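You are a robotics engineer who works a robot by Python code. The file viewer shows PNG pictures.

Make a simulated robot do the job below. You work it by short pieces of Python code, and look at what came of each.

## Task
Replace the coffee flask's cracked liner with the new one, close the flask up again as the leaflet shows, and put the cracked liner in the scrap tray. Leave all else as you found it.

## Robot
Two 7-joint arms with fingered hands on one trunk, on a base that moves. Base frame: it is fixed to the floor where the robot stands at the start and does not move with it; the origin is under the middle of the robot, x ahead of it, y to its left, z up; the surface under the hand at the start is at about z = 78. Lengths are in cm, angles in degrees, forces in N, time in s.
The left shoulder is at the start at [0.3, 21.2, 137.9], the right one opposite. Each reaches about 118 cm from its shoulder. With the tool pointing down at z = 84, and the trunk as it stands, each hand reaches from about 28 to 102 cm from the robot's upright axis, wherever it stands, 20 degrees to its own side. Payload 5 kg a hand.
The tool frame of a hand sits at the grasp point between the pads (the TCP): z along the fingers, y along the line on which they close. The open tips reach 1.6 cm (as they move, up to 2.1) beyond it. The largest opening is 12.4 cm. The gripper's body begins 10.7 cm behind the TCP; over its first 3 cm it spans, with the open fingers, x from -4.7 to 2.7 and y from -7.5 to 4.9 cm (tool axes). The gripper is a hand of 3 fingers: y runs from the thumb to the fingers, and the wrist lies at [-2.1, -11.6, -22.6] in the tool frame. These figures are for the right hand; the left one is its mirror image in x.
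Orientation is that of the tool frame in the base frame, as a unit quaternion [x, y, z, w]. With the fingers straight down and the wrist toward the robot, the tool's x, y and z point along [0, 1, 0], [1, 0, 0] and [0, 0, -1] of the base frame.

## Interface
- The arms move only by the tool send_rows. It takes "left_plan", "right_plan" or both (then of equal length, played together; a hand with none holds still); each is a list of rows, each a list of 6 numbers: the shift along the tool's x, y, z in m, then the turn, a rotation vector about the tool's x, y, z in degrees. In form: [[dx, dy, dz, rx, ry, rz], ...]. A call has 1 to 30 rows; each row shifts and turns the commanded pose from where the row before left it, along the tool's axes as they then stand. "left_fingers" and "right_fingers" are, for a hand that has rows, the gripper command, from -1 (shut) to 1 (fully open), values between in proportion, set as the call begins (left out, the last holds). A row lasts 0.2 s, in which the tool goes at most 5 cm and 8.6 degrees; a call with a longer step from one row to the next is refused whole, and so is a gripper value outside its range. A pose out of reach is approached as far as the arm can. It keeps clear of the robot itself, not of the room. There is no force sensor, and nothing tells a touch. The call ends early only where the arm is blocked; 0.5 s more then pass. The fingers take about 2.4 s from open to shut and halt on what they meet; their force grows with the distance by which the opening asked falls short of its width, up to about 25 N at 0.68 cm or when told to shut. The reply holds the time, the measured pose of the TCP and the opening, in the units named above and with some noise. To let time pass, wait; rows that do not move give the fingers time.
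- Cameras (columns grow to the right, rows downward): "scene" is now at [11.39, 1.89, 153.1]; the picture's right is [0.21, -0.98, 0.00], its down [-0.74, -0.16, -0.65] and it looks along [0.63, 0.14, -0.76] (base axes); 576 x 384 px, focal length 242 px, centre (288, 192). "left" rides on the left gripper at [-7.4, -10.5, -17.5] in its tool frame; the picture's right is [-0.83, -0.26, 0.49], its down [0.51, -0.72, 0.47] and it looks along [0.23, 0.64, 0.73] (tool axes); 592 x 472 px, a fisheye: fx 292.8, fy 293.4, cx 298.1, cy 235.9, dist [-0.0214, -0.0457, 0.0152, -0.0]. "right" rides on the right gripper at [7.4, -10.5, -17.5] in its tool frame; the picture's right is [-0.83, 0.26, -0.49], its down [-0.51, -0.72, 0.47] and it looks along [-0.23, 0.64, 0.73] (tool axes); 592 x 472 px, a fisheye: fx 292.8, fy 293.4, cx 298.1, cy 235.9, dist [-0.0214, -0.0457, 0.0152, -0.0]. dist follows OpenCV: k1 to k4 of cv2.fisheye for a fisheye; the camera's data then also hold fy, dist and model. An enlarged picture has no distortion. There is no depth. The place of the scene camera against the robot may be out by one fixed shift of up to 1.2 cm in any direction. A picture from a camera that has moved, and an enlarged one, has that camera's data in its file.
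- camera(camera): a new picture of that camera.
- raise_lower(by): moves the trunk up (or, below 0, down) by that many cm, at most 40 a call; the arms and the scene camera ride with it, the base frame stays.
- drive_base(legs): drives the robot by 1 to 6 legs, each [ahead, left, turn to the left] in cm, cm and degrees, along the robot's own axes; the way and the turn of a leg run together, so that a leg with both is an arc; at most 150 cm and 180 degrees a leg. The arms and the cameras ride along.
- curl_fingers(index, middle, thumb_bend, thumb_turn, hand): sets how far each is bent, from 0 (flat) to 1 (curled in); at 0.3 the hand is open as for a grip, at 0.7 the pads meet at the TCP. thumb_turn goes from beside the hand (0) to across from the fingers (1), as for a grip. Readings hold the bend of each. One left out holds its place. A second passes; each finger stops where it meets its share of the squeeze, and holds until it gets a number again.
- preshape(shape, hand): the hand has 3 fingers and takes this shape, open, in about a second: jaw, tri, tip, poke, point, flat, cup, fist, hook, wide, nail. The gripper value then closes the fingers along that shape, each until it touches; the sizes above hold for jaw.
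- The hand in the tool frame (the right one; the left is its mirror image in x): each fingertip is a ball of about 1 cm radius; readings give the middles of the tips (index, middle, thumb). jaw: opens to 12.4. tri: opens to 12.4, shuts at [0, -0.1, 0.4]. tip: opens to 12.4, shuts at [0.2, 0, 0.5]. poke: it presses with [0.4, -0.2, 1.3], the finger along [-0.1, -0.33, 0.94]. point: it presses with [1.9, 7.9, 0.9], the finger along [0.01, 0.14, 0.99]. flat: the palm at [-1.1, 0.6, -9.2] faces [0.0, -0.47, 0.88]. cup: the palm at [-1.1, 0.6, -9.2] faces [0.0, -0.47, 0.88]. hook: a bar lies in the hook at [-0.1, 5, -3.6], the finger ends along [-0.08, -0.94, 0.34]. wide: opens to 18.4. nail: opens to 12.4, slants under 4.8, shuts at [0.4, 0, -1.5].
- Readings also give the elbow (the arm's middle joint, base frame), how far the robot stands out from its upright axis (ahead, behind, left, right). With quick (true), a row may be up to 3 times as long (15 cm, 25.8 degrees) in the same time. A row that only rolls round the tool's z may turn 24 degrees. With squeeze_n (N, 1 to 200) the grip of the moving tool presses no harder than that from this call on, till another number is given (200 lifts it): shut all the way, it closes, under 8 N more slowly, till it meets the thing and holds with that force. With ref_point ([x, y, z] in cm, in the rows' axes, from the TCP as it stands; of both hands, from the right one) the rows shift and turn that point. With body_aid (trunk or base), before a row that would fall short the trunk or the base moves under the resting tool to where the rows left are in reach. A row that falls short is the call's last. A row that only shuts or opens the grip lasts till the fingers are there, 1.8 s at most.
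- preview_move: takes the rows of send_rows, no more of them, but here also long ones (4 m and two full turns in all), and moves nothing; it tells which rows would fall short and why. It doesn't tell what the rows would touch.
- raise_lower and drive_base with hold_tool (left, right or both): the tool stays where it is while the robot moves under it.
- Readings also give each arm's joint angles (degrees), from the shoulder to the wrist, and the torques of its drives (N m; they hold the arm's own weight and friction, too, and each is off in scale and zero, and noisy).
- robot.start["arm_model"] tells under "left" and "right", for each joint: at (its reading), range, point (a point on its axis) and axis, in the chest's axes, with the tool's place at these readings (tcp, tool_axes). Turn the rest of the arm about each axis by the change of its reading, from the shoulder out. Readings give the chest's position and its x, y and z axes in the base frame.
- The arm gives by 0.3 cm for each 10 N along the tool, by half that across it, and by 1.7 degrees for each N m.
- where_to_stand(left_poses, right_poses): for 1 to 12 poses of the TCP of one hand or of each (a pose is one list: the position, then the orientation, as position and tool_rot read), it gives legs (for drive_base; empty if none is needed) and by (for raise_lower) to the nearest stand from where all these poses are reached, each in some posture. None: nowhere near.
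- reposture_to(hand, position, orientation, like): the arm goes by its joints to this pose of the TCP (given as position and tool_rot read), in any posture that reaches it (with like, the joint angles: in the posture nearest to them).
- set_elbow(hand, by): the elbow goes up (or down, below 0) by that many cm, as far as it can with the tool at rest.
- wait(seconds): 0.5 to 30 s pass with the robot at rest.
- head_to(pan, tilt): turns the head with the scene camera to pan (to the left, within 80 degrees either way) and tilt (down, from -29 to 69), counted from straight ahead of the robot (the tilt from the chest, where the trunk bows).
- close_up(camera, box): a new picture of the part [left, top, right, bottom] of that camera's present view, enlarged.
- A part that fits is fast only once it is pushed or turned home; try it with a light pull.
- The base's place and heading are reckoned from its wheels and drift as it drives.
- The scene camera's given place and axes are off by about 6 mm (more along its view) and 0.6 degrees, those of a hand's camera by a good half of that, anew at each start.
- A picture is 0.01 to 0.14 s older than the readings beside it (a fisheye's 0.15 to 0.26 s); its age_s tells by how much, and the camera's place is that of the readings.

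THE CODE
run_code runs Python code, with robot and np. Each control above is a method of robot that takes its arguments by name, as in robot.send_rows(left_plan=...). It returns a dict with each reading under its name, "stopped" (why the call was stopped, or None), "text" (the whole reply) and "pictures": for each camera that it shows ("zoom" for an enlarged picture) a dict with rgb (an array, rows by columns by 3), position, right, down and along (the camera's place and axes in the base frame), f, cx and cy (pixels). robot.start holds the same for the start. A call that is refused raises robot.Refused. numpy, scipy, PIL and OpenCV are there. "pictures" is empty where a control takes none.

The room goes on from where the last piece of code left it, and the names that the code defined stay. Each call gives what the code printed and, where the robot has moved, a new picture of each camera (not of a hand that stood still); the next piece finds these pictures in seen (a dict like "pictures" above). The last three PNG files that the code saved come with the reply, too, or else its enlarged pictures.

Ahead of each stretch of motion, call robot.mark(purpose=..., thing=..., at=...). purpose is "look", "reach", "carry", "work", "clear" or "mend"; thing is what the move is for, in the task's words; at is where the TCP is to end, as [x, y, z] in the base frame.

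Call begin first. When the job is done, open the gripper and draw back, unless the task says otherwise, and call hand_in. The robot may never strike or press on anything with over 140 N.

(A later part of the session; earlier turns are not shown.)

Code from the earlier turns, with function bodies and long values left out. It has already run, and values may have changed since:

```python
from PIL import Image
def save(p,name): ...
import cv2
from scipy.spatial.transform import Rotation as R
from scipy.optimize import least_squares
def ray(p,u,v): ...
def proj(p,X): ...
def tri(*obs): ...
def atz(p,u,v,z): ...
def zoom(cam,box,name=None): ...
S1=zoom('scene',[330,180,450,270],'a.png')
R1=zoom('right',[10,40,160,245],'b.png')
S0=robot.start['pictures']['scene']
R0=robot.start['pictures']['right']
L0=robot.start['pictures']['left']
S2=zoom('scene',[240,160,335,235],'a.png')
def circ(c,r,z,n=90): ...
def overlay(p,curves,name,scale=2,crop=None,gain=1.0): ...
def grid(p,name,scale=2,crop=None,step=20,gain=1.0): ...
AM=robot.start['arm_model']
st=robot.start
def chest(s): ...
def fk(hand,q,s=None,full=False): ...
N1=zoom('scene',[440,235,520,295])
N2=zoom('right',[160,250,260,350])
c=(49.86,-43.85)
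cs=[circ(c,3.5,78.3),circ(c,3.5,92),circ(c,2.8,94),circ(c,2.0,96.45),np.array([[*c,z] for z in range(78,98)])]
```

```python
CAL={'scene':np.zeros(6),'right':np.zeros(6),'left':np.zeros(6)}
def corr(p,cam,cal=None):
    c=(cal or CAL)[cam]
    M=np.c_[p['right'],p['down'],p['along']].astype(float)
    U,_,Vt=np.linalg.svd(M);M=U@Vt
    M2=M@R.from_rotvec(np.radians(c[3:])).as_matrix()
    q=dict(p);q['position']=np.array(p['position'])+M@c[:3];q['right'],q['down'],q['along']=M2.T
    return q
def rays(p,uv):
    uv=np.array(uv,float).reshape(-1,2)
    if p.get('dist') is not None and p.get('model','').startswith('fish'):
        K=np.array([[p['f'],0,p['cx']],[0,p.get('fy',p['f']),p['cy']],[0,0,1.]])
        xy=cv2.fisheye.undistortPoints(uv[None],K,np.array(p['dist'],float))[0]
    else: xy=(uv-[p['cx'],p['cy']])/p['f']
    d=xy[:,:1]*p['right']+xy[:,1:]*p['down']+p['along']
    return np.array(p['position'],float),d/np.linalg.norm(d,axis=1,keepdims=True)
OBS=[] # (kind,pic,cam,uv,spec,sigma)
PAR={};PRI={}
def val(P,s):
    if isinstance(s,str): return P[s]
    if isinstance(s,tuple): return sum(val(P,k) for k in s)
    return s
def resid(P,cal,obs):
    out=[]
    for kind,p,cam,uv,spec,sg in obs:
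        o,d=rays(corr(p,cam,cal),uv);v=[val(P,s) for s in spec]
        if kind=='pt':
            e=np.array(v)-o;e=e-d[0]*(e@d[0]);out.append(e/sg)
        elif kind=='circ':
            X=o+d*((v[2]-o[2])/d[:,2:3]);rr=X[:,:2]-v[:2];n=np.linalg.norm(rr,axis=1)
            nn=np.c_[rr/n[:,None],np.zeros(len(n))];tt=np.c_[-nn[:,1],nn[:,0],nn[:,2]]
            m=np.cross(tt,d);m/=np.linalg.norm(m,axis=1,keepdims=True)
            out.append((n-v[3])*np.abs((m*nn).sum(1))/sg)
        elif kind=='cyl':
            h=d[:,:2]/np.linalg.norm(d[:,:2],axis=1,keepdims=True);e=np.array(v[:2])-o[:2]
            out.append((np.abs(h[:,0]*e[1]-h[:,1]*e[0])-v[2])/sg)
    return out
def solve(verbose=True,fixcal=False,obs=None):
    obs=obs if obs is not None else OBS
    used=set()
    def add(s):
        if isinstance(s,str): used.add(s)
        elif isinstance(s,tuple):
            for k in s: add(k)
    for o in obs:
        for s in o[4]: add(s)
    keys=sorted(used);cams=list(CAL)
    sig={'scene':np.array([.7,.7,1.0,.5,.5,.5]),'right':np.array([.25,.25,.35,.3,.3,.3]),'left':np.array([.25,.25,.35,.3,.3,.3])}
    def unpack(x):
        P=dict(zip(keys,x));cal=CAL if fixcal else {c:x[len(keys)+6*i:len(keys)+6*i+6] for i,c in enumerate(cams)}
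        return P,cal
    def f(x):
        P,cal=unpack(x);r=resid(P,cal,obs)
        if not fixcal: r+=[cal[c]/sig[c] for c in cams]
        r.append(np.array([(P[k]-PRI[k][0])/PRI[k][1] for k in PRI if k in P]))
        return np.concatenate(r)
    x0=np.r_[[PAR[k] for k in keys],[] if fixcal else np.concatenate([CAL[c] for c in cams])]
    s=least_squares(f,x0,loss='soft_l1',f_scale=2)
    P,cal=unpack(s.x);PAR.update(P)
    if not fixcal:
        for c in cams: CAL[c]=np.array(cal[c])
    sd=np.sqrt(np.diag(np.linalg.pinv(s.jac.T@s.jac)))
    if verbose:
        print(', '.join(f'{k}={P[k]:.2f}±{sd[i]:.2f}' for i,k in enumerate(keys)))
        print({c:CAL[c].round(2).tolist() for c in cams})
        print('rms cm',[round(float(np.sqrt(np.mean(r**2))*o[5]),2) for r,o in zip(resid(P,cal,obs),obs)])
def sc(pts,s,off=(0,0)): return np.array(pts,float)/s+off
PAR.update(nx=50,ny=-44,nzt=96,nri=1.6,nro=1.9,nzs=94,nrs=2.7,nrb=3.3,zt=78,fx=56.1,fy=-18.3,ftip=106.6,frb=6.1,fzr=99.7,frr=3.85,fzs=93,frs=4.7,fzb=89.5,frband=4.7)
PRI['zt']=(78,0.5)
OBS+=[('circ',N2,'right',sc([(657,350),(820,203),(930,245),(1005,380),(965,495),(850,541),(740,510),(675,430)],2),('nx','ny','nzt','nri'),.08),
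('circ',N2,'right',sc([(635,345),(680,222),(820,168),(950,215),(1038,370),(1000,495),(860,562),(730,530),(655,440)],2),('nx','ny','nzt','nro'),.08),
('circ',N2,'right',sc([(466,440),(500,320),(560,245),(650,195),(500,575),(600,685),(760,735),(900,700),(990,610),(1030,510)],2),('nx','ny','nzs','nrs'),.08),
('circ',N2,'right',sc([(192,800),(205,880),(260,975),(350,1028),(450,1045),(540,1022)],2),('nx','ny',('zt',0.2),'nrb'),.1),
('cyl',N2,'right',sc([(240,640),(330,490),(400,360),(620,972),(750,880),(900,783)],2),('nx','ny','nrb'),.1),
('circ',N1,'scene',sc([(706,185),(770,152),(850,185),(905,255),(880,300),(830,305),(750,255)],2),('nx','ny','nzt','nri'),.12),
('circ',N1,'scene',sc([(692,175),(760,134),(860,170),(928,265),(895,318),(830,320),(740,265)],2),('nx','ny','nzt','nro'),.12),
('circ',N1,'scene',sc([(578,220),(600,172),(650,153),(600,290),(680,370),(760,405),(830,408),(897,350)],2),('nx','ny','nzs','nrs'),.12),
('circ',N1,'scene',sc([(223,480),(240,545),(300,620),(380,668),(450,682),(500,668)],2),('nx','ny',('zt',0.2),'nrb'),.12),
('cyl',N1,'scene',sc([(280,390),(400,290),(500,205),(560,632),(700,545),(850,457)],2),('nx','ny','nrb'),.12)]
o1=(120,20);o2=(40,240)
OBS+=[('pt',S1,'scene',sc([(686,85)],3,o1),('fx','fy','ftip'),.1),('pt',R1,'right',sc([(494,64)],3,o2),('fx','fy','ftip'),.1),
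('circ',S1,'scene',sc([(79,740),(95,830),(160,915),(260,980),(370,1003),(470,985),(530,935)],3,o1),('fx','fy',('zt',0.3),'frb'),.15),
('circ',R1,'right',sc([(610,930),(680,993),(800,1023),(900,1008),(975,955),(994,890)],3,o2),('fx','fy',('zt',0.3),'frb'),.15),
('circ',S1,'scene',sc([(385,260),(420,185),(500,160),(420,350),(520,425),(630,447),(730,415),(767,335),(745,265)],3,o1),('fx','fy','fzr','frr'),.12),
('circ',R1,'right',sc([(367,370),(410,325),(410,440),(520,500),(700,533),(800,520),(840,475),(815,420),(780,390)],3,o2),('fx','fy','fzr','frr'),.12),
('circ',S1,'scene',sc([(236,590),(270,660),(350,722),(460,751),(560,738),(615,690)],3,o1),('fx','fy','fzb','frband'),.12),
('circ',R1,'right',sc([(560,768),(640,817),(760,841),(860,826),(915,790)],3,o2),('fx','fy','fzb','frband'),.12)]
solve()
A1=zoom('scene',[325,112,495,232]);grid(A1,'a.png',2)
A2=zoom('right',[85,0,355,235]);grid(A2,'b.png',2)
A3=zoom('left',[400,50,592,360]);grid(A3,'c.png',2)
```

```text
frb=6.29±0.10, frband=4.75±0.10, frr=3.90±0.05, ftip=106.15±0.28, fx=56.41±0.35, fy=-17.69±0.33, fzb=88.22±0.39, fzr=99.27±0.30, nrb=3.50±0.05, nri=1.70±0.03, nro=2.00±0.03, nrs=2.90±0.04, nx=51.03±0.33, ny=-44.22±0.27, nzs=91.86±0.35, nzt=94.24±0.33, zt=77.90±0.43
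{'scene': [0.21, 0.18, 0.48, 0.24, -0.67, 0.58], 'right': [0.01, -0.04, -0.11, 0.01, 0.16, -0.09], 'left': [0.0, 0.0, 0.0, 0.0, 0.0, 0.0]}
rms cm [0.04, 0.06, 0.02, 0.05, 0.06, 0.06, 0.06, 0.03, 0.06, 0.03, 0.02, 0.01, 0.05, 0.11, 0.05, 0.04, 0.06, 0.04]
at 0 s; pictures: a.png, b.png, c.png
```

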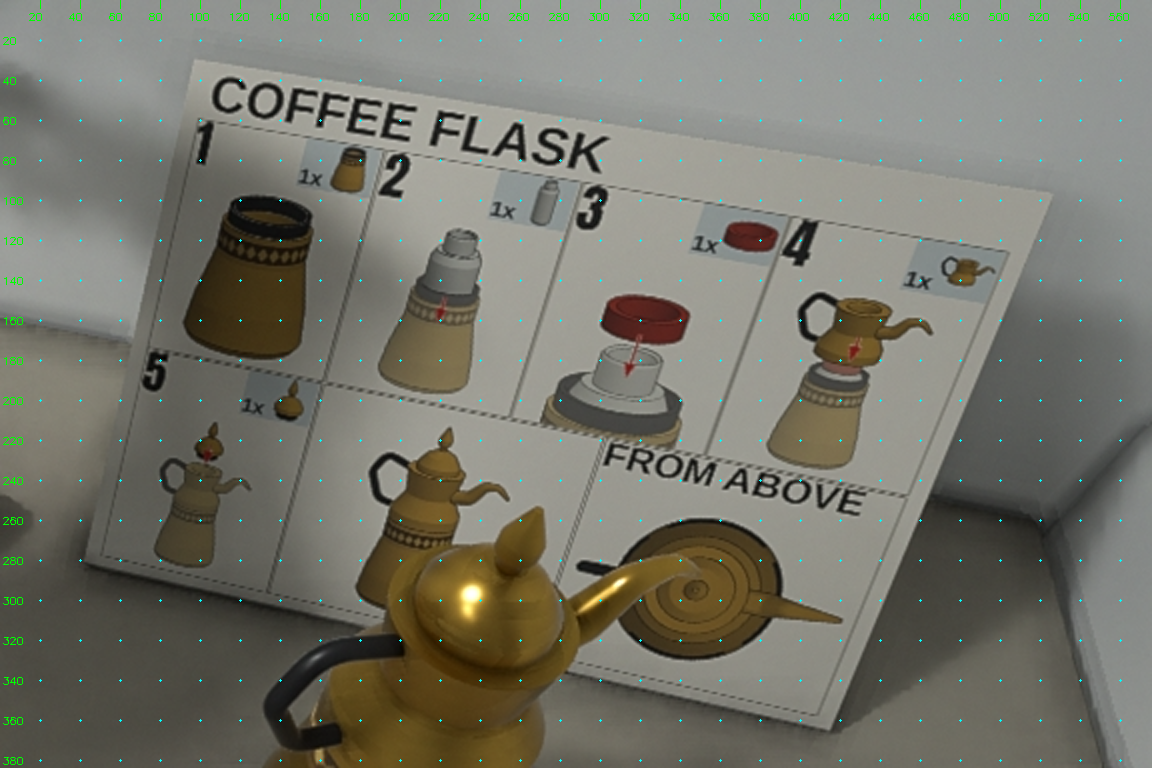

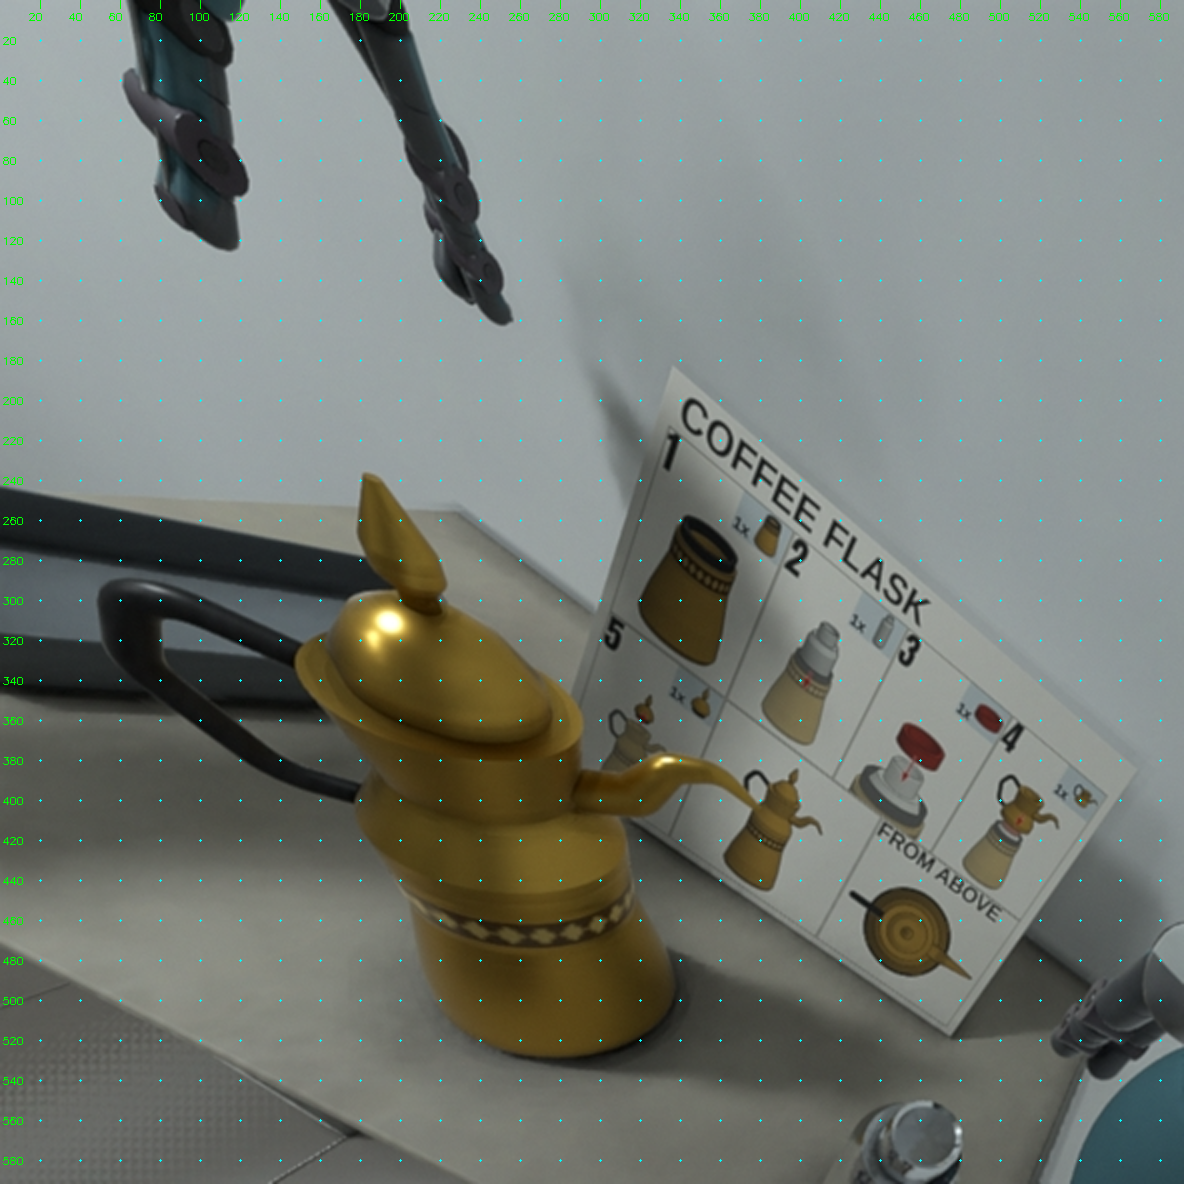

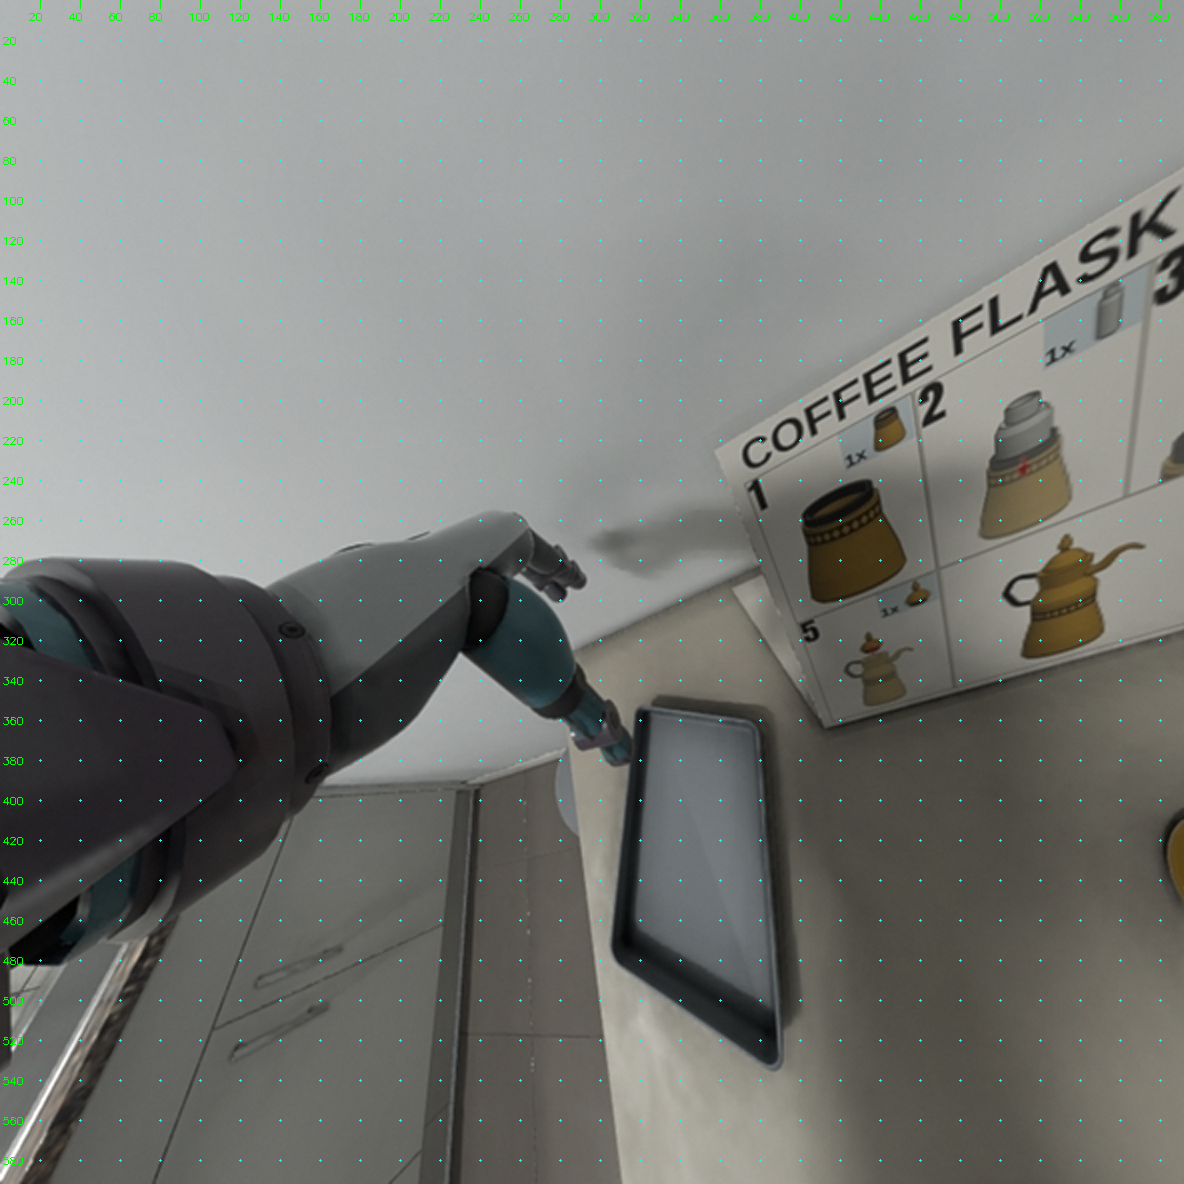

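```python
def addpt(name,views,z=None,sg=.15):
    X,_=tri(*[(corr(p,cam),*uv) for p,cam,uv in views])
    PAR.update({name+'x':X[0],name+'y':X[1],name+'z':X[2]})
    for p,cam,uv in views: OBS.append(('pt',p,cam,np.array([uv],float),(name+'x',name+'y',z if z else name+'z'),sg))
h=lambda u,v:(u/2,v/2)
addpt('lTL',[(A1,'scene',h(194,59)),(A2,'right',h(672,365)),(A3,'left',h(714,452))])
addpt('lTR',[(A1,'scene',h(1054,194)),(A2,'right',h(1138,768))])
addpt('lBR',[(A1,'scene',h(833,730)),(A2,'right',h(950,1036))],z=('zt',0.15))
addpt('lBL',[(A1,'scene',h(82,564)),(A3,'left',h(826,727))],z=('zt',0.15))
addpt('lm1',[(A1,'scene',h(325,383)),(A2,'right',h(726,700)),(A3,'left',h(940,568))])
addpt('lm2',[(A1,'scene',h(267,592)),(A2,'right',h(671,835)),(A3,'left',h(953,686))])
addpt('lm3',[(A1,'scene',h(511,417)),(A2,'right',h(834,778)),(A3,'left',h(1128,496))])
addpt('tA',[(S2,'scene',(326,67)),(A3,'left',h(639,706))],sg=.3)
addpt('tB',[(S2,'scene',(452,147)),(A3,'left',h(759,724))],sg=.3)
addpt('tC',[(S2,'scene',(256,329)),(A3,'left',h(778,1069))],sg=.3)
addpt('tD',[(S2,'scene',(124,226)),(A3,'left',h(614,957))],sg=.3)
addpt('sp',[(S1,'scene',(1010/3+120,216/3+20)),(R1,'right',(1128/3+40,610/3+240))])
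solve()
# test left arm posture for a side grasp
def Rside(az,tilt=0):
    a=np.radians(az);t=np.radians(tilt)
    z=np.array([np.cos(a)*np.cos(t),np.sin(a)*np.cos(t),-np.sin(t)]);y=np.array([-np.sin(a),np.cos(a),0])
    return np.c_[np.cross(y,z),y,z]
def Rdown(yaw,roll=0):
    a=np.radians(yaw);y=np.array([np.cos(a),np.sin(a),0]);z=np.array([0,0,-1.])
    return np.c_[np.cross(y,z),y,z]@R.from_rotvec([0,np.radians(roll),0]).as_matrix()
def ik(hand,pos,Rm,q0,s=None,w=0.01):
    rg=np.array(AM[hand]['range'])
    def f(q):
        p,T=fk(hand,q,s);return np.r_[p-pos,np.degrees(R.from_matrix(T@Rm.T).as_rotvec())*.5,w*(q-q0)]
    r=least_squares(f,np.clip(q0,rg[:,0]+4,rg[:,1]-4),bounds=(rg[:,0]+3,rg[:,1]-3));o=fk(hand,r.x,s,True)
    return r.x.round(1),np.linalg.norm(r.fun[:6]).round(2),o[2][3].round(1),o[2][5].round(1)
for az in (-90,-70,-50):
    for t in (0,15): print(az,t,ik('left',np.array([56.4,-17.7,85]),Rside(az,t),np.array(st['left_joint angles'])))
for pos,yaw in [((56.4,-17.7,104),24),((56.4,-17.7,111),24),((56.4,-17.7,111),0),((51,-44,109),0),((63,1,83),0),((61,-36,84),0),((47,-31,79),0),((69,14,95),20)]:
    print(pos,yaw,ik('right',np.array(pos),Rdown(yaw),np.array(st['right_joint angles'])))
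```

```text
frb=6.32±0.08, frband=4.77±0.09, frr=3.92±0.04, ftip=106.14±0.24, fx=56.77±0.25, fy=-17.72±0.22, fzb=88.14±0.32, fzr=99.23±0.25, lBLx=73.84±0.32, lBLy=-1.80±0.27, lBRx=70.10±0.32, lBRy=-43.95±0.30, lTLx=89.02±0.42, lTLy=-3.09±0.27, lTLz=104.09±0.29, lTRx=84.95±0.53, lTRy=-45.16±0.35, lTRz=104.22±0.33, lm1x=79.82±0.33, lm1y=-13.50±0.26, lm1z=89.99±0.32, lm2x=73.36±0.32, lm2y=-12.78±0.26, lm2z=78.57±0.38, lm3x=78.97±0.33, lm3y=-23.57±0.27, lm3z=90.10±0.32, nrb=3.52±0.04, nri=1.71±0.03, nro=2.01±0.03, nrs=2.91±0.03, nx=51.28±0.25, ny=-44.37±0.26, nzs=91.82±0.29, nzt=94.21±0.27, spx=61.72±0.32, spy=-27.57±0.25, spz=98.38±0.32, tAx=82.83±0.59, tAy=15.38±0.43, tAz=80.90±0.83, tBx=75.99±0.46, tBy=3.91±0.34, tBz=81.04±0.72, tCx=56.74±0.37, tCy=15.18±0.38, tCz=81.13±0.58, tDx=63.28±0.39, tDy=26.47±0.48, tDz=81.37±0.61, zt=77.83±0.33
{'scene': [0.01, 0.03, 0.4, 0.36, -0.55, 0.64], 'right': [0.17, -0.16, 0.0, -0.04, 0.25, 0.02], 'left': [0.04, 0.2, -0.06, -0.11, -0.04, 0.17]}
rms cm [0.04, 0.06, 0.02, 0.05, 0.06, 0.06, 0.07, 0.03, 0.06, 0.03, 0.02, 0.01, 0.05, 0.12, 0.05, 0.04, 0.06, 0.04, 0.06, 0.02, 0.04, 0.02, 0.02, 0.04, 0.04, 0.05, 0.05, 0.01, 0.06, 0.05, 0.02, 0.04, 0.03, 0.01, 0.02, 0.02, 0.05, 0.05, 0.1, 0.1, 0.05, 0.05, 0.03, 0.03, 0.0, 0.0]
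-90 0 (array([  3.9, -20. ,   3.4,  85.1,  76. , -55. , -10.5]), np.float64(0.03), array([ 1.7,  4.9, 92.8]), array([44.8,  4.8, 82.9]))
-90 15 (array([  4.2,  -6.7, -13.1,  93.4,  61.8, -41.8,   8.5]), np.float64(0.03), array([ 1.7, 14.7, 90.5]), array([44.8,  4.6, 88.8]))
-70 0 (array([  5.8,   7.3, -36.4,  90.2,  39.1,   5.8,  56.3]), np.float64(0.04), array([ 2.4, 25.1, 90.2]), array([37.8, -0.5, 82.9]))
-70 15 (array([ -2.1,  -6.5, -20.6,  98.3,  32.6, -19. ,  38. ]), np.float64(0.02), array([-3.7, 14.5, 90.6]), array([37.9, -0.7, 88.8]))
-50 0 (array([ -6.3, -13.3, -21.6,  89.7,  30.4,  11.2,  43. ]), np.float64(0.03), array([-6.9,  8.8, 92.2]), array([33.1, -7.9, 82.9]))
-50 15 (array([ -9.9, -20. , -17.3,  97.9, -28.9,  -9.2,  86.5]), np.float64(0.22), array([-9.2,  3.7, 94.3]), array([33.3, -7.8, 88.8]))
(56.4, -17.7, 104) 24 (array([ 2.330e+01,  7.500e+00, -1.000e-01,  1.266e+02,  2.230e+01,
       -1.066e+02, -1.030e+01]), np.float64(0.01), array([ 17.3, -27.5,  93.6]), array([ 46.7, -24.4, 126.5]))
(56.4, -17.7, 111) 24 (array([  31.2,   14.6,   -4. ,  128.3,   30.1, -112. ,    0. ]), np.float64(0.02), array([ 22.8, -33.1,  97.3]), array([ 46.7, -24.4, 133.5]))
(56.4, -17.7, 111) 0 (array([  33.9,   24.5,  -16.8,  131.1,   21.7, -112. ,   30.6]), np.float64(0.06), array([ 23.4, -40.2, 100.5]), array([ 44.8, -19.9, 133.5]))
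(51, -44, 109) 0 (array([  20.4,   21. ,   25.8,  128.1,   30.2, -111.2,   -6.1]), np.float64(0.0), array([ 13.9, -39.9,  95.9]), array([ 39.4, -46.1, 131.5]))
(63, 1, 83) 0 (array([ 14.8, -11.5, -14.5, 101.5, -17.3, -75.9,  11.9]), np.float64(0.03), array([ 10.3, -10.9,  92.2]), array([ 51.4,  -1.2, 105.6]))
(61, -36, 84) 0 (array([ 13. ,   7.8,  14.5, 106.7,  14.3, -78.5, -11.7]), np.float64(0.01), array([  8.9, -28.6,  91.4]), array([ 49.4, -38.1, 106.6]))
(47, -31, 79) 0 (array([ -5.3,   1.1,  15.1, 120.5,  12.7, -73. , -13. ]), np.float64(0.01), array([ -6.3, -23.1,  90.5]), array([ 35.4, -33.1, 101.6]))
(69, 14, 95) 20 (array([ 31. , -16.1, -19.9,  93. ,  -7.4, -84.2,   1.2]), np.float64(0.02), array([22.1, -6.8, 97.8]), array([ 58.9,   8. , 117.6]))
at 0 s; pictures: none, as the robot has not moved
```

```python
from scipy.spatial.transform import Slerp
np.set_printoptions(suppress=True,linewidth=160)
LAST=dict(st)
def meas(hand,s=None):
    s=s or LAST;return np.array(s[hand+'_position']),R.from_quat(s[hand+'_tool_rot']).as_matrix()
CMD={h:meas(h) for h in ('left','right')}
def dense(start,wps,rnd=4.0):
    P=[np.array(start[0],float)]+[np.array(w[0],float) for w in wps];Rs=[start[1]]+[w[1] for w in wps]
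    # polyline with rounded corners, parameter u = waypoint index
    us=[];ps=[]
    L=[np.linalg.norm(P[i+1]-P[i]) for i in range(len(P)-1)]
    cut=[0]+[min(wps[i-1][2] if len(wps[i-1])>2 else rnd,L[i-1]*.5,L[i]*.5) for i in range(1,len(P)-1)]+[0]
    for i in range(len(P)-1):
        a=cut[i]/max(L[i],1e-9);b=1-cut[i+1]/max(L[i],1e-9)
        for t in np.linspace(a,b,40): us.append(i+t);ps.append(P[i]+(P[i+1]-P[i])*t)
        if i+1<len(P)-1 and cut[i+1]>0:
            A=P[i]+(P[i+1]-P[i])*b;a2=cut[i+1]/L[i+1];C=P[i+1]+(P[i+2]-P[i+1])*a2
            for t in np.linspace(0,1,30)[1:-1]:
                us.append((i+b)*(1-t)+(i+1+a2)*t);ps.append((1-t)**2*A+2*t*(1-t)*P[i+1]+t*t*C)
    us=np.clip(us,0,len(P)-1);rs=Slerp(range(len(P)),R.from_matrix(Rs))(us)
    return np.array(ps),rs
def path(hand,wps,v=3.5,w=6.5,n=None,rnd=4.0,start=None):
    ps,rs=dense(start or CMD[hand],wps,rnd)
    dl=np.linalg.norm(np.diff(ps,axis=0),axis=1);da=np.degrees((rs[:-1].inv()*rs[1:]).magnitude())
    s=np.r_[0,np.cumsum(np.maximum(dl/v,da/w)+1e-7)]
    if n is None: n=int(np.ceil(s[-1]+min(2.5,s[-1]*.6)));n=max(n,1)
    k=np.arange(n);wt=np.minimum(1,np.minimum(k+1,n-k)/3.0);t=np.cumsum(wt)/wt.sum()*s[-1];t=np.minimum(t,s[-1])
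    pp=np.c_[[np.interp(t,s,ps[:,i]) for i in range(3)]].T;rr=Slerp(s,rs)(t).as_matrix()
    return list(zip(pp,rr))
def torows(start,poses):
    rows=[];p,M=start
    for q,N in poses:
        rows.append([float(x) for x in np.r_[M.T@(q-p)/100,np.degrees(R.from_matrix(M.T@N).as_rotvec())]]);p,M=q,N
    return rows
def pad(a,n,h): return a+[a[-1] if a else CMD[h]]*(n-len(a))
def args(left,right):
    n=max(len(left or []),len(right or []));kw={}
    for h,a in (('left',left),('right',right)):
        if a: kw[h+'_plan']=torows(CMD[h],pad(a,n,h))
    return kw
def report(r,hands=('left','right')):
    print('t',r['time'],'stopped',r['stopped'])
    for h in hands:
        p,M=meas(h,r);e=np.degrees(R.from_matrix(M@CMD[h][1].T).as_rotvec())
        print(h,p,'err',(p-CMD[h][0]).round(2),e.round(1),'w',r[h+'_width'],'elbow',r[h+'_elbow'],'q',r[h+'_joint angles'],'\n   tq',r[h+'_joint torques'],'tips',r[h+'_fingertips'])
def go(left=None,right=None,quiet=False,**kw):
    global LAST
    r=robot.send_rows(**args(left,right),**kw);LAST=r
    for h,a in (('left',left),('right',right)):
        if a: CMD[h]=a[-1]
    if r['stopped'] or 'short' in r['text']: print(r['text'])
    if not quiet: report(r,[h for h,a in (('left',left),('right',right)) if a])
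    return r
def prev(left=None,right=None): print(robot.preview_move(**args(left,right))['text'])
def hold(h,n=1): return [CMD[h]]*n
F=np.array([56.77,-17.72,0]);Z=np.array([0,0,1.])
RL=Rside(-80,15);RR=Rdown(26)
LG=F+Z*84.5
Lpre=LG-RL[:,2]*11
Rmid=Slerp([0,1],R.from_matrix([CMD['left'][1],RL]))(0.6).as_matrix()
pl=path('left',[((62,9,94),Rmid,9),(Lpre,RL)],v=3.5,w=6)
Rpre=F+Z*108-RR[:,0]*5
pr=path('right',[(Rpre,RR)],n=len(pl))
print(len(pl),Lpre,Rpre)
prev(pl,pr)
q=np.array(st['left_joint angles'])
for p,M in pl+[(LG,RL)]:
    o=ik('left',p,M,q);q=o[0];print(p.round(1),*o)
```

```text
16 [54.92495615 -7.25623633 87.3470095 ] [ 58.96185573 -22.21397023 108.        ]
every row is in reach
left fingertips at the last pose, as now bent (base frame): [[61.9, -6.5, 88.1], [61.8, -6.0, 85.7], [47.8, -8.6, 87.3]]
right fingertips at the last pose, as now bent (base frame): [[64.9, -18.3, 107.5], [66.1, -20.5, 107.4], [52.5, -25.4, 107.7]]
[82.2 11.6 99.9] [ 47.9  14.2 -26.   85.9  15.8 -82.9  25.4] 0.0 [ 33.5  31.3 104.9] [ 70.5  14.4 122.3]
[80.5 11.4 99.4] [ 45.   14.8 -24.1  89.3  17.5 -82.3  26.7] 0.0 [ 31.7  31.9 103.4] [ 68.7  15.5 121.5]
[77.9 11.  98.6] [ 40.5  15.4 -21.3  94.   20.  -81.1  28.5] 0.0 [ 28.9  32.5 101.2] [ 65.8  17.1 120.2]
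[75.3 10.7 97.9] [ 35.9  15.7 -18.5  98.3  22.5 -79.3  30.2] 0.0 [25.9 33.  99.2] [ 63.   18.7 118.6]
[72.7 10.4 97.1] [ 31.3  15.8 -15.7 102.1  25.2 -77.1  31.5] 0.0 [22.7 33.2 97.3] [ 60.2  20.2 116.9]
[70.2 10.  96.4] [ 26.6  15.7 -13.  105.4  28.1 -74.5  32.5] 0.0 [19.3 33.2 95.6] [ 57.4  21.6 115.1]
[68.   9.6 95.7] [ 22.2  15.2 -10.6 108.   31.1 -71.4  33.1] 0.0 [16.1 33.  94.3] [ 54.8  22.7 113.1]
[65.9  8.8 94.9] [ 18.1  14.3  -8.5 109.8  34.1 -67.9  33.3] 0.0 [12.9 32.4 93.1] [ 52.5  23.4 110.9]
[64.1  7.9 94.2] [ 14.3  13.1  -6.9 111.   37.3 -64.2  33.1] 0.0 [ 9.9 31.5 92.2] [ 50.4  23.7 108.6]
[61.8  6.1 93.1] [ 10.1  11.3  -6.1 112.   39.8 -59.9  32.6] 0.0 [ 6.6 30.1 91.3] [ 47.8  23.1 105.8]
[60.   3.7 91.9] [  6.4   9.1  -6.2 112.2  42.2 -55.3  31.6] 0.0 [ 3.6 28.3 90.7] [ 45.7  21.7 102.9]
[58.6  1.1 90.8] [  3.7   6.8  -6.9 111.4  44.6 -50.6  30.1] 0.0 [ 1.3 26.3 90.3] [ 44.   19.7 100.1]
[57.3 -1.7 89.6] [  1.4   4.7  -8.  109.8  48.1 -45.6  27.7] 0.0 [-0.6 24.5 90.1] [42.5 17.6 97.1]
[56.1 -4.5 88.5] [ -0.7   2.9  -9.6 107.6  52.7 -40.4  24.4] 0.0 [-2.4 22.9 90.1] [41.1 15.2 94.1]
[55.3 -6.3 87.7] [ -1.8   2.  -10.8 105.9  56.8 -36.9  21.5] 0.0 [-3.3 22.1 90.2] [40.1 13.6 92.1]
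[54.9 -7.3 87.3] [ -2.3   1.6 -11.6 105.   59.2 -35.1  19.7] 0.0 [-3.7 21.7 90.2] [39.6 12.7 91.1]
[ 56.8 -17.7  84.5] [  1.1  -6.5 -16.5  95.4  53.9 -29.6  16.7] 0.0 [-1.  14.7 90.5] [41.5  2.3 88.3]
at 0 s; pictures: scene
```

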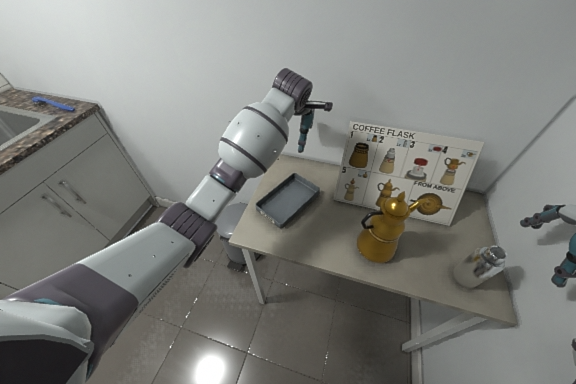

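```python
t=robot.preview_move(**args(pl+path('left',[(LG+Z*.5,RL)],start=pl[-1]),pr+path('right',[(F+Z*104.1,RR)],start=pr[-1])))['text'];print(t)
if 'every row is in reach' in t:
    robot.mark(purpose='reach',thing='coffee flask body (left hand) and its lid (right hand)',at=[float(x) for x in Rpre])
    r=go(pl,pr,right_fingers=-0.1)
    print(r['text'])
```

```text
every row is in reach
left fingertips at the last pose, as now bent (base frame): [[63.7, -17.0, 85.7], [63.7, -16.5, 83.3], [49.6, -19.1, 84.9]]
right fingertips at the last pose, as now bent (base frame): [[62.7, -13.8, 103.6], [63.9, -16.0, 103.5], [50.3, -20.9, 103.8]]
t 3.7 stopped None
left [54.74 -7.21 87.36] err [-0.18  0.05  0.01] [ 0.1  0.  -0.2] w 12.37 elbow [-1.51, 29.77, 90.49] q [0.6, 11.8, -20.9, 105.3, 56.5, -25.6, 31.9] 
   tq [13.0, -7.03, -0.38, 21.24, 0.06, 1.1, -0.03] tips [[-0.91, 7.08, 0.43], [1.62, 7.12, 0.45], [0.0, -7.2, 0.18]]
right [ 58.94 -22.27 108.01] err [-0.02 -0.06  0.01] [-0.1 -0.2 -0. ] w 5.58 elbow [20.57, -40.12, 98.73] q [29.5, 23.6, -4.0, 122.9, 38.2, -102.5, -1.0] 
   tq [28.42, 10.5, 7.7, 11.39, 0.16, 1.43, 0.19] tips [[0.85, 3.68, 0.51], [-1.48, 3.67, 0.46], [-0.03, -3.97, 0.38]]
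time: 3.7
left_position: [54.74, -7.21, 87.36]
left_tool_rot: [0.511, 0.607, -0.392, 0.465]
left_width: 12.37
left_shape: jaw
left_bend: [0.3, 0.3, 0.3, 0.97]
left_fingertips: [[-0.91, 7.08, 0.43], [1.62, 7.12, 0.45], [0.0, -7.2, 0.18]]
left_joint angles: [0.6, 11.8, -20.9, 105.3, 56.5, -25.6, 31.9]
left_joint torques: [13.0, -7.03, -0.38, 21.24, 0.06, 1.1, -0.03]
left_elbow: [-1.51, 29.77, 90.49]
right_position: [58.94, -22.27, 108.01]
right_tool_rot: [0.53, 0.848, 0.0, 0.002]
right_width: 5.58
right_shape: jaw
right_bend: [0.52, 0.52, 0.52, 1.0]
right_fingertips: [[0.85, 3.68, 0.51], [-1.48, 3.67, 0.46], [-0.03, -3.97, 0.38]]
right_joint angles: [29.5, 23.6, -4.0, 122.9, 38.2, -102.5, -1.0]
right_joint torques: [28.42, 10.5, 7.7, 11.39, 0.16, 1.43, 0.19]
right_elbow: [20.57, -40.12, 98.73]
left joints allow a turn about the tool's z of: [10.0, -20.0]
right joints allow a turn about the tool's z of: [50.0, -200.0]
trunk travel left (down, up): [-56.3, 0.0]
robot x, y, heading: [-0.09, 0.21, -0.1]
stands out: [67.6, 26.0, 37.5, 48.3]
chest position: [-1.71, -0.08, 138.22]
chest axes: [[0.9931, 0.0, -0.117], [0.0, 1.0, 0.0], [0.117, 0.0, 0.9931]]
head pan, tilt: [12.2, 49.6]
at 4 s; pictures: scene, right, left
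```

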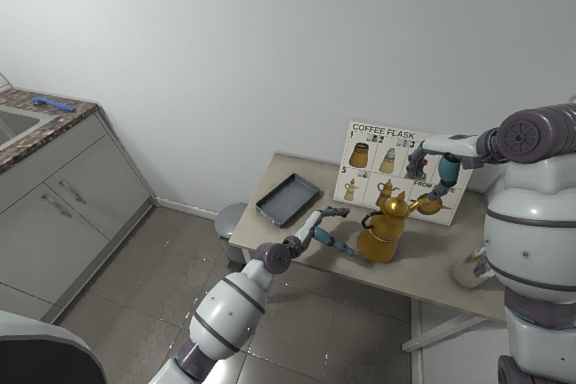

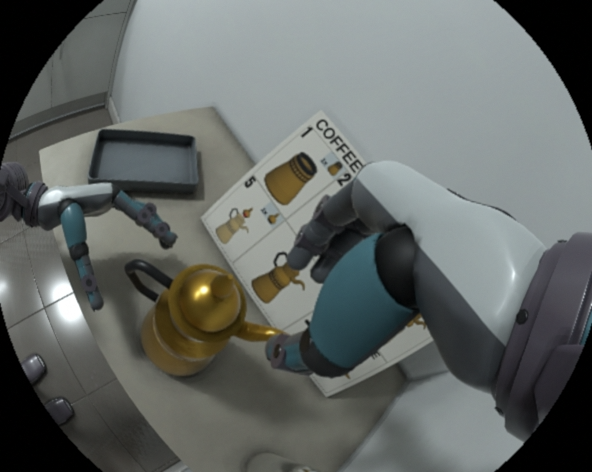

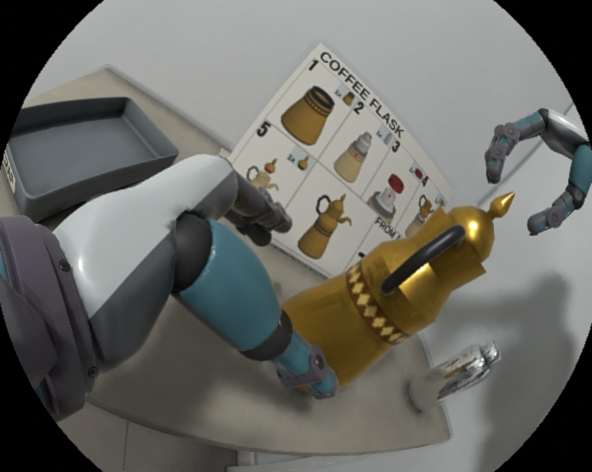

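```python
def autobox(cam,X,rad,full=None):
    p=full or robot.camera(camera=cam)['pictures'][cam];pc=corr(p,cam)
    X=np.array(X,float);d=X-pc['position'];d/=np.linalg.norm(d);a=np.cross(d,[0.01,0.02,1]);a/=np.linalg.norm(a);b=np.cross(d,a)
    t=np.linspace(0,6.283,24)[:,None];uv=proj(pc,X+rad*(np.cos(t)*a+np.sin(t)*b));H,W=p['rgb'].shape[:2]
    lo=np.maximum(uv.min(0),0);hi=np.minimum(uv.max(0),[W,H]);return [int(lo[0]),int(lo[1]),int(hi[0]),int(hi[1])]
def virt(p,cam,X,rad,N=900):
    # upright pinhole view aimed at X, made from picture p (uncorrected frame, so the fit can still correct it)
    pc=corr(p,cam);d=np.array(X,float)-pc['position'];D=np.linalg.norm(d);d/=D
    rt=np.cross(d,[0,0,1.]);rt/=np.linalg.norm(rt);dn=np.cross(d,rt);f=N/2/(rad/D)
    u,v=np.meshgrid(np.arange(N)+.5,np.arange(N)+.5);W=pc['position']+((u-N/2)/f).reshape(-1,1)*rt+((v-N/2)/f).reshape(-1,1)*dn+d
    uv=(proj(pc,W)-.5).astype(np.float32).reshape(N,N,2)
    im=cv2.remap(np.asarray(p['rgb']).astype(np.uint8),uv[...,0],uv[...,1],cv2.INTER_CUBIC)
    return dict(rgb=im,position=pc['position'],right=rt,down=dn,along=d,f=f,cx=N/2,cy=N/2,src=p,cam=cam,srcc=pc)
def look(cam,X,rad,name=None,curves=(),N=900,gain=1.25,step=50):
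    p=zoom(cam,autobox(cam,X,rad*1.1));V=virt(p,cam,X,rad,N)
    if name: show(V,name,curves,gain,step)
    return V
def show(V,name,curves=(),gain=1.25,step=50):
    im=np.clip(V['rgb'].astype(float)*gain,0,255).astype(np.uint8).copy();N=im.shape[0]
    cols=[(255,0,0),(0,255,0),(0,128,255),(255,255,0),(255,0,255),(0,255,255)]
    pc=corr(V['src'],V['cam'])
    for i,c in enumerate(curves):
        o,d=rays(V['srcc'],proj(pc,c))
        for q in proj(V,o+d*30):
            if np.all(np.abs(q)<1e4): cv2.circle(im,(int(q[0]),int(q[1])),1 if len(c)>8 else 3,cols[i%6],-1)
    for u in range(step,N,step):
        cv2.line(im,(u,0),(u,8),(0,255,0),1);cv2.line(im,(0,u),(8,u),(0,255,0),1)
        if u%(2*step)==0: cv2.putText(im,str(u),(u-12,20),0,0.35,(0,255,0),1);cv2.putText(im,str(u),(10,u+4),0,0.35,(0,255,0),1)
    Image.fromarray(im).save(name)
def vobs(kind,V,uv,spec,sg=.08):
    o,d=rays(V,uv);return (kind,V['src'],V['cam'],proj(V['srcc'],o+d*30),spec,sg)
def fl(): 
    c=(PAR['fx'],PAR['fy']);return [circ(c,PAR['frb'],PAR['zt']+.3),circ(c,PAR['frband'],PAR['fzb']),circ(c,PAR['frr'],PAR['fzr']),np.array([[*c,z] for z in range(90,108)])]
V1=look('left',F+Z*98,10.5,'a.png',fl())
V2=look('right',F+Z*98,9,'b.png',fl())
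V3=look('left',F+Z*86,10,'c.png',fl())
```

```text
at 4 s; pictures: a.png, b.png, c.png
```

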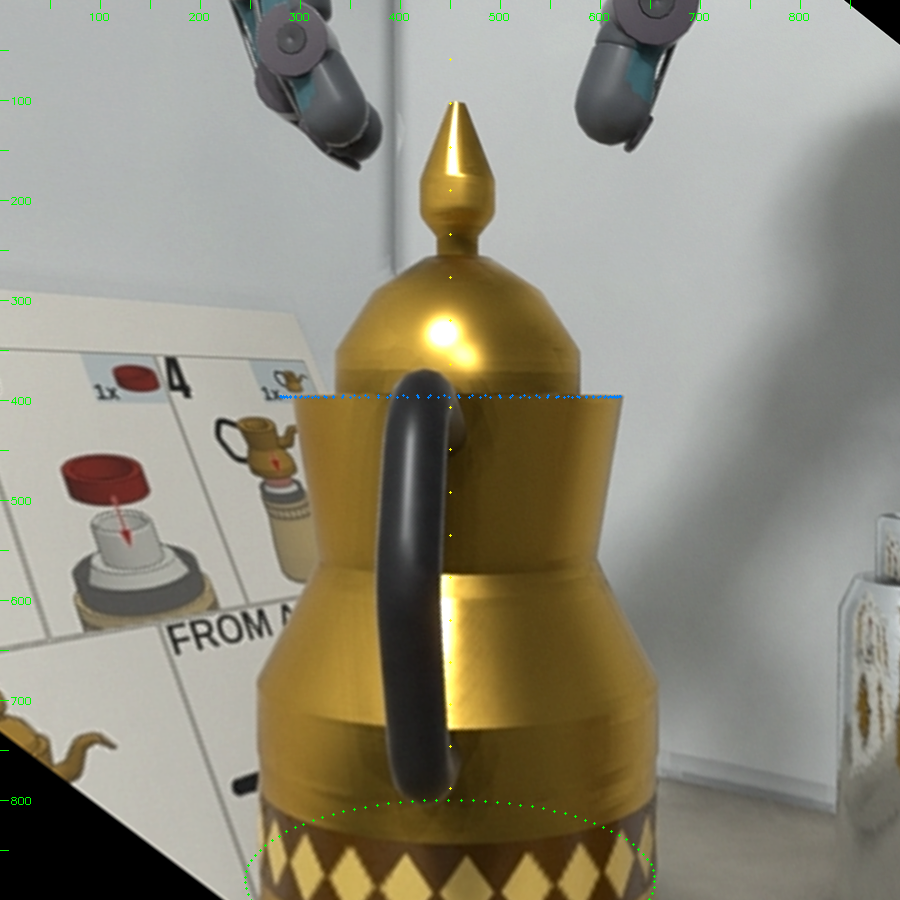

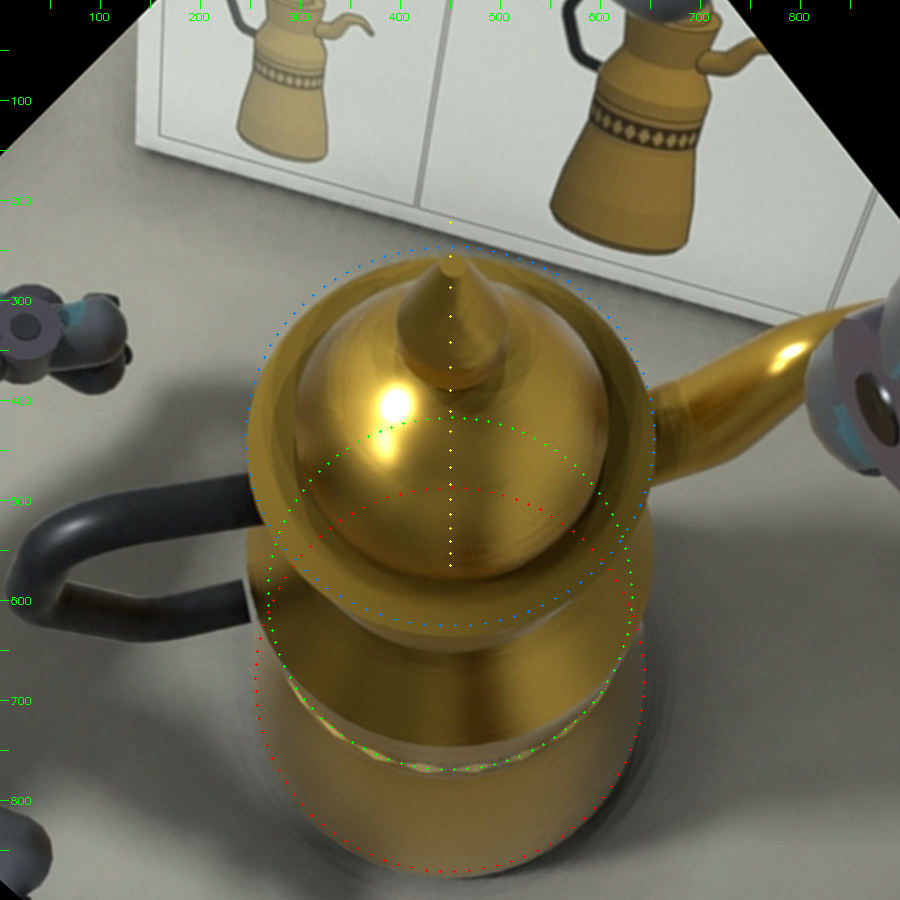

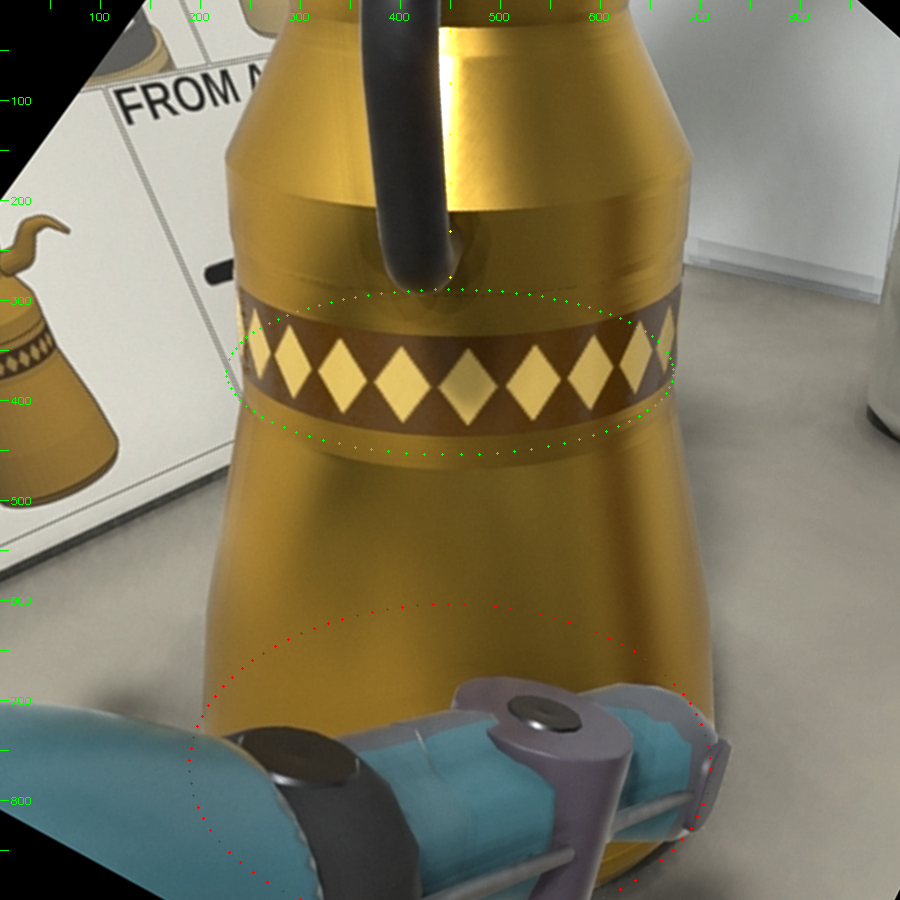

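```python
PAR.update(fzbt=90,fzs=92.3,frs=4.7)
OBS+=[vobs('pt',V1,[(458,102)],('fx','fy','ftip'),.05),vobs('pt',V2,[(453,268)],('fx','fy','ftip'),.05),
vobs('cyl',V1,[(293,396),(623,396)],('fx','fy','frr')),vobs('circ',V1,[(340,395),(580,395)],('fx','fy','fzr','frr'),.3) if False else vobs('cyl',V1,[(257,700),(658,700)],('fx','fy','frs')),
vobs('circ',V2,[(249,440),(453,253),(656,440),(453,636),(340,606),(565,607)],('fx','fy','fzr','frr')),
vobs('circ',V2,[(453,878),(350,850),(560,848),(625,778)],('fx','fy',('zt',.3),'frb'),.12),
vobs('circ',V3,[(470,436),(340,424),(600,416)],('fx','fy','fzb','frband')),
vobs('cyl',V3,[(238,330),(680,330)],('fx','fy','frband')),
vobs('circ',V3,[(470,211),(300,198),(620,195)],('fx','fy','fzs','frs')),
vobs('circ',V2,[(453,746),(340,717),(570,713),(248,550),(655,550)],('fx','fy','fzs','frs')),
vobs('pt',V2,[(135,146)],('lBLx','lBLy',('zt',.15)),.12),vobs('pt',V2,[(416,206)],('lm2x','lm2y','lm2z'),.12)]
solve()
def cV(V,uv):
    o,d=rays(V,uv);return rays(corr(V['src'],V['cam']),proj(V['srcc'],o+d*30))
def prof(V,uv,c):
    o,d=cV(V,uv);out=[]
    for k in d:
        t=((np.array(c[:2])-o[:2])@k[:2])/(k[:2]@k[:2]);X=o+t*k;out.append((round(float(np.linalg.norm(X[:2]-c[:2])),2),round(float(X[2]),2)))
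    return out
def vz(V,uv,z):
    o,d=cV(V,uv);return (o+d*((z-o[2])/d[:,2:3])).round(2)
F=np.array([PAR['fx'],PAR['fy'],0])
print(prof(V1,[(450,102),(420,176),(420,205),(437,235),(437,256),(373,292),(336,351),(336,394),(293,396),(319,562),(257,685),(260,795)],F))
print(prof(V1,[(466,102),(495,176),(495,205),(478,235),(478,256),(543,292),(580,351),(580,394),(623,396),(598,562),(658,685),(657,793)],F))
print(prof(V3,[(240,400),(226,500),(208,610),(203,700),(678,410),(690,490),(708,590),(714,690)],F))
print('handle',vz(V2,[(30,580)],97.5),'spout',np.degrees(np.arctan2(PAR['spy']-F[1],PAR['spx']-F[0])))
tipsR=meas('right')[0]+np.array(LAST['right_fingertips'])@meas('right')[1].T
print(proj(V1,tipsR))
```

```text
frb=6.32±0.06, frband=4.75±0.05, frr=3.91±0.03, frs=4.75±0.04, ftip=106.36±0.15, fx=56.65±0.22, fy=-17.99±0.09, fzb=88.46±0.17, fzr=99.53±0.16, fzs=92.77±0.16, lBLx=73.65±0.27, lBLy=-1.95±0.15, lBRx=70.03±0.31, lBRy=-44.08±0.18, lTLx=88.92±0.36, lTLy=-3.24±0.16, lTLz=104.30±0.22, lTRx=84.90±0.52, lTRy=-45.27±0.22, lTRz=104.45±0.28, lm1x=79.67±0.29, lm1y=-13.68±0.15, lm1z=90.25±0.24, lm2x=73.20±0.27, lm2y=-12.93±0.13, lm2z=78.87±0.28, lm3x=78.82±0.29, lm3y=-23.74±0.15, lm3z=90.40±0.23, nrb=3.50±0.04, nri=1.70±0.03, nro=2.00±0.03, nrs=2.90±0.03, nx=51.26±0.22, ny=-44.55±0.13, nzs=92.14±0.21, nzt=94.53±0.20, spx=61.63±0.32, spy=-27.79±0.15, spz=98.66±0.26, tAx=82.63±0.53, tAy=15.24±0.35, tAz=81.16±0.77, tBx=75.81±0.41, tBy=3.74±0.26, tBz=81.32±0.67, tCx=56.54±0.31, tCy=14.96±0.29, tCz=81.43±0.50, tDx=63.07±0.32, tDy=26.26±0.36, tDz=81.66±0.53, zt=78.17±0.23
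{'scene': [0.5, 0.06, 0.12, 0.37, -0.74, 0.5], 'right': [0.47, -0.16, -0.09, 0.02, 0.18, -0.09], 'left': [0.0, 0.17, -0.44, -0.08, -0.03, 0.08]}
rms cm [0.04, 0.06, 0.02, 0.05, 0.06, 0.06, 0.07, 0.03, 0.06, 0.03, 0.04, 0.02, 0.06, 0.12, 0.05, 0.04, 0.07, 0.04, 0.08, 0.04, 0.06, 0.02, 0.02, 0.03, 0.03, 0.04, 0.04, 0.02, 0.05, 0.04, 0.02, 0.07, 0.04, 0.02, 0.02, 0.03, 0.07, 0.07, 0.07, 0.07, 0.1, 0.1, 0.01, 0.01, 0.0, 0.0, 0.0, 0.02, 0.03, 0.01, 0.03, 0.04, 0.02, 0.02, 0.02, 0.02, 0.01, 0.03]
[(0.19, 106.35), (0.89, 104.62), (0.89, 103.94), (0.49, 103.24), (0.49, 102.75), (2.0, 101.89), (2.87, 100.5), (2.87, 99.49), (3.87, 99.44), (3.28, 95.54), (4.73, 92.71), (4.68, 90.12)]
[(0.19, 106.35), (0.87, 104.62), (0.87, 103.94), (0.47, 103.24), (0.47, 102.75), (2.01, 101.89), (2.88, 100.5), (2.88, 99.5), (3.88, 99.45), (3.32, 95.55), (4.73, 92.74), (4.72, 90.2)]
[(4.78, 87.51), (5.24, 85.16), (5.83, 82.44), (6.13, 80.04), (4.84, 87.31), (5.23, 85.45), (5.82, 83.03), (6.17, 80.4)]
handle [[ 52.58 -10.33  97.5 ]] spout -63.086002311835855
[[334.66815061  90.20758101]
 [352.58777085 109.27813274]
 [621.44880241  85.23848262]]
at 4 s; pictures: none, as the robot has not moved
```

```python
F=np.array([56.6,-17.95,0])
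LG=F+Z*85+RL[:,2]*0.3
LIDG=F+Z*104.5+RR[:,0]*0.25
pl=path('left',[(LG,RL)],v=2.5)
pr=path('right',[(LIDG+Z*1.5,RR,1.5),(LIDG,RR)],n=len(pl))
robot.mark(purpose='reach',thing='coffee flask body (left hand) and its lid (right hand)',at=[float(x) for x in LIDG])
r=go(pl,pr)
V1=look('left',F+Z*102,6,'a.png',fl())
V2=look('right',F+Z*96,12,'b.png',fl())
```

```text
t 5.8 stopped None
left [ 56.51 -18.05  84.88] err [-0.14  0.19 -0.04] [ 0.1  0.  -0.2] w 12.37 elbow [2.29, 22.96, 89.99] q [5.4, 4.3, -28.3, 96.3, 44.8, -20.3, 38.1] 
   tq [14.11, -13.22, -0.27, 19.7, -0.05, 1.22, 0.03] tips [[-0.91, 7.08, 0.43], [1.62, 7.12, 0.45], [0.0, -7.2, 0.18]]
right [ 56.47 -17.68 104.44] err [-0.02  0.05 -0.06] [-0.1 -0.1 -0. ] w 5.58 elbow [17.63, -38.2, 96.53] q [25.0, 21.5, -8.2, 126.3, 33.3, -100.1, 1.6] 
   tq [26.06, 8.32, 7.46, 12.04, 0.01, 1.46, 0.13] tips [[0.85, 3.68, 0.51], [-1.48, 3.67, 0.46], [-0.03, -3.97, 0.38]]
at 6 s; pictures: scene, right, left, a.png, b.png
```

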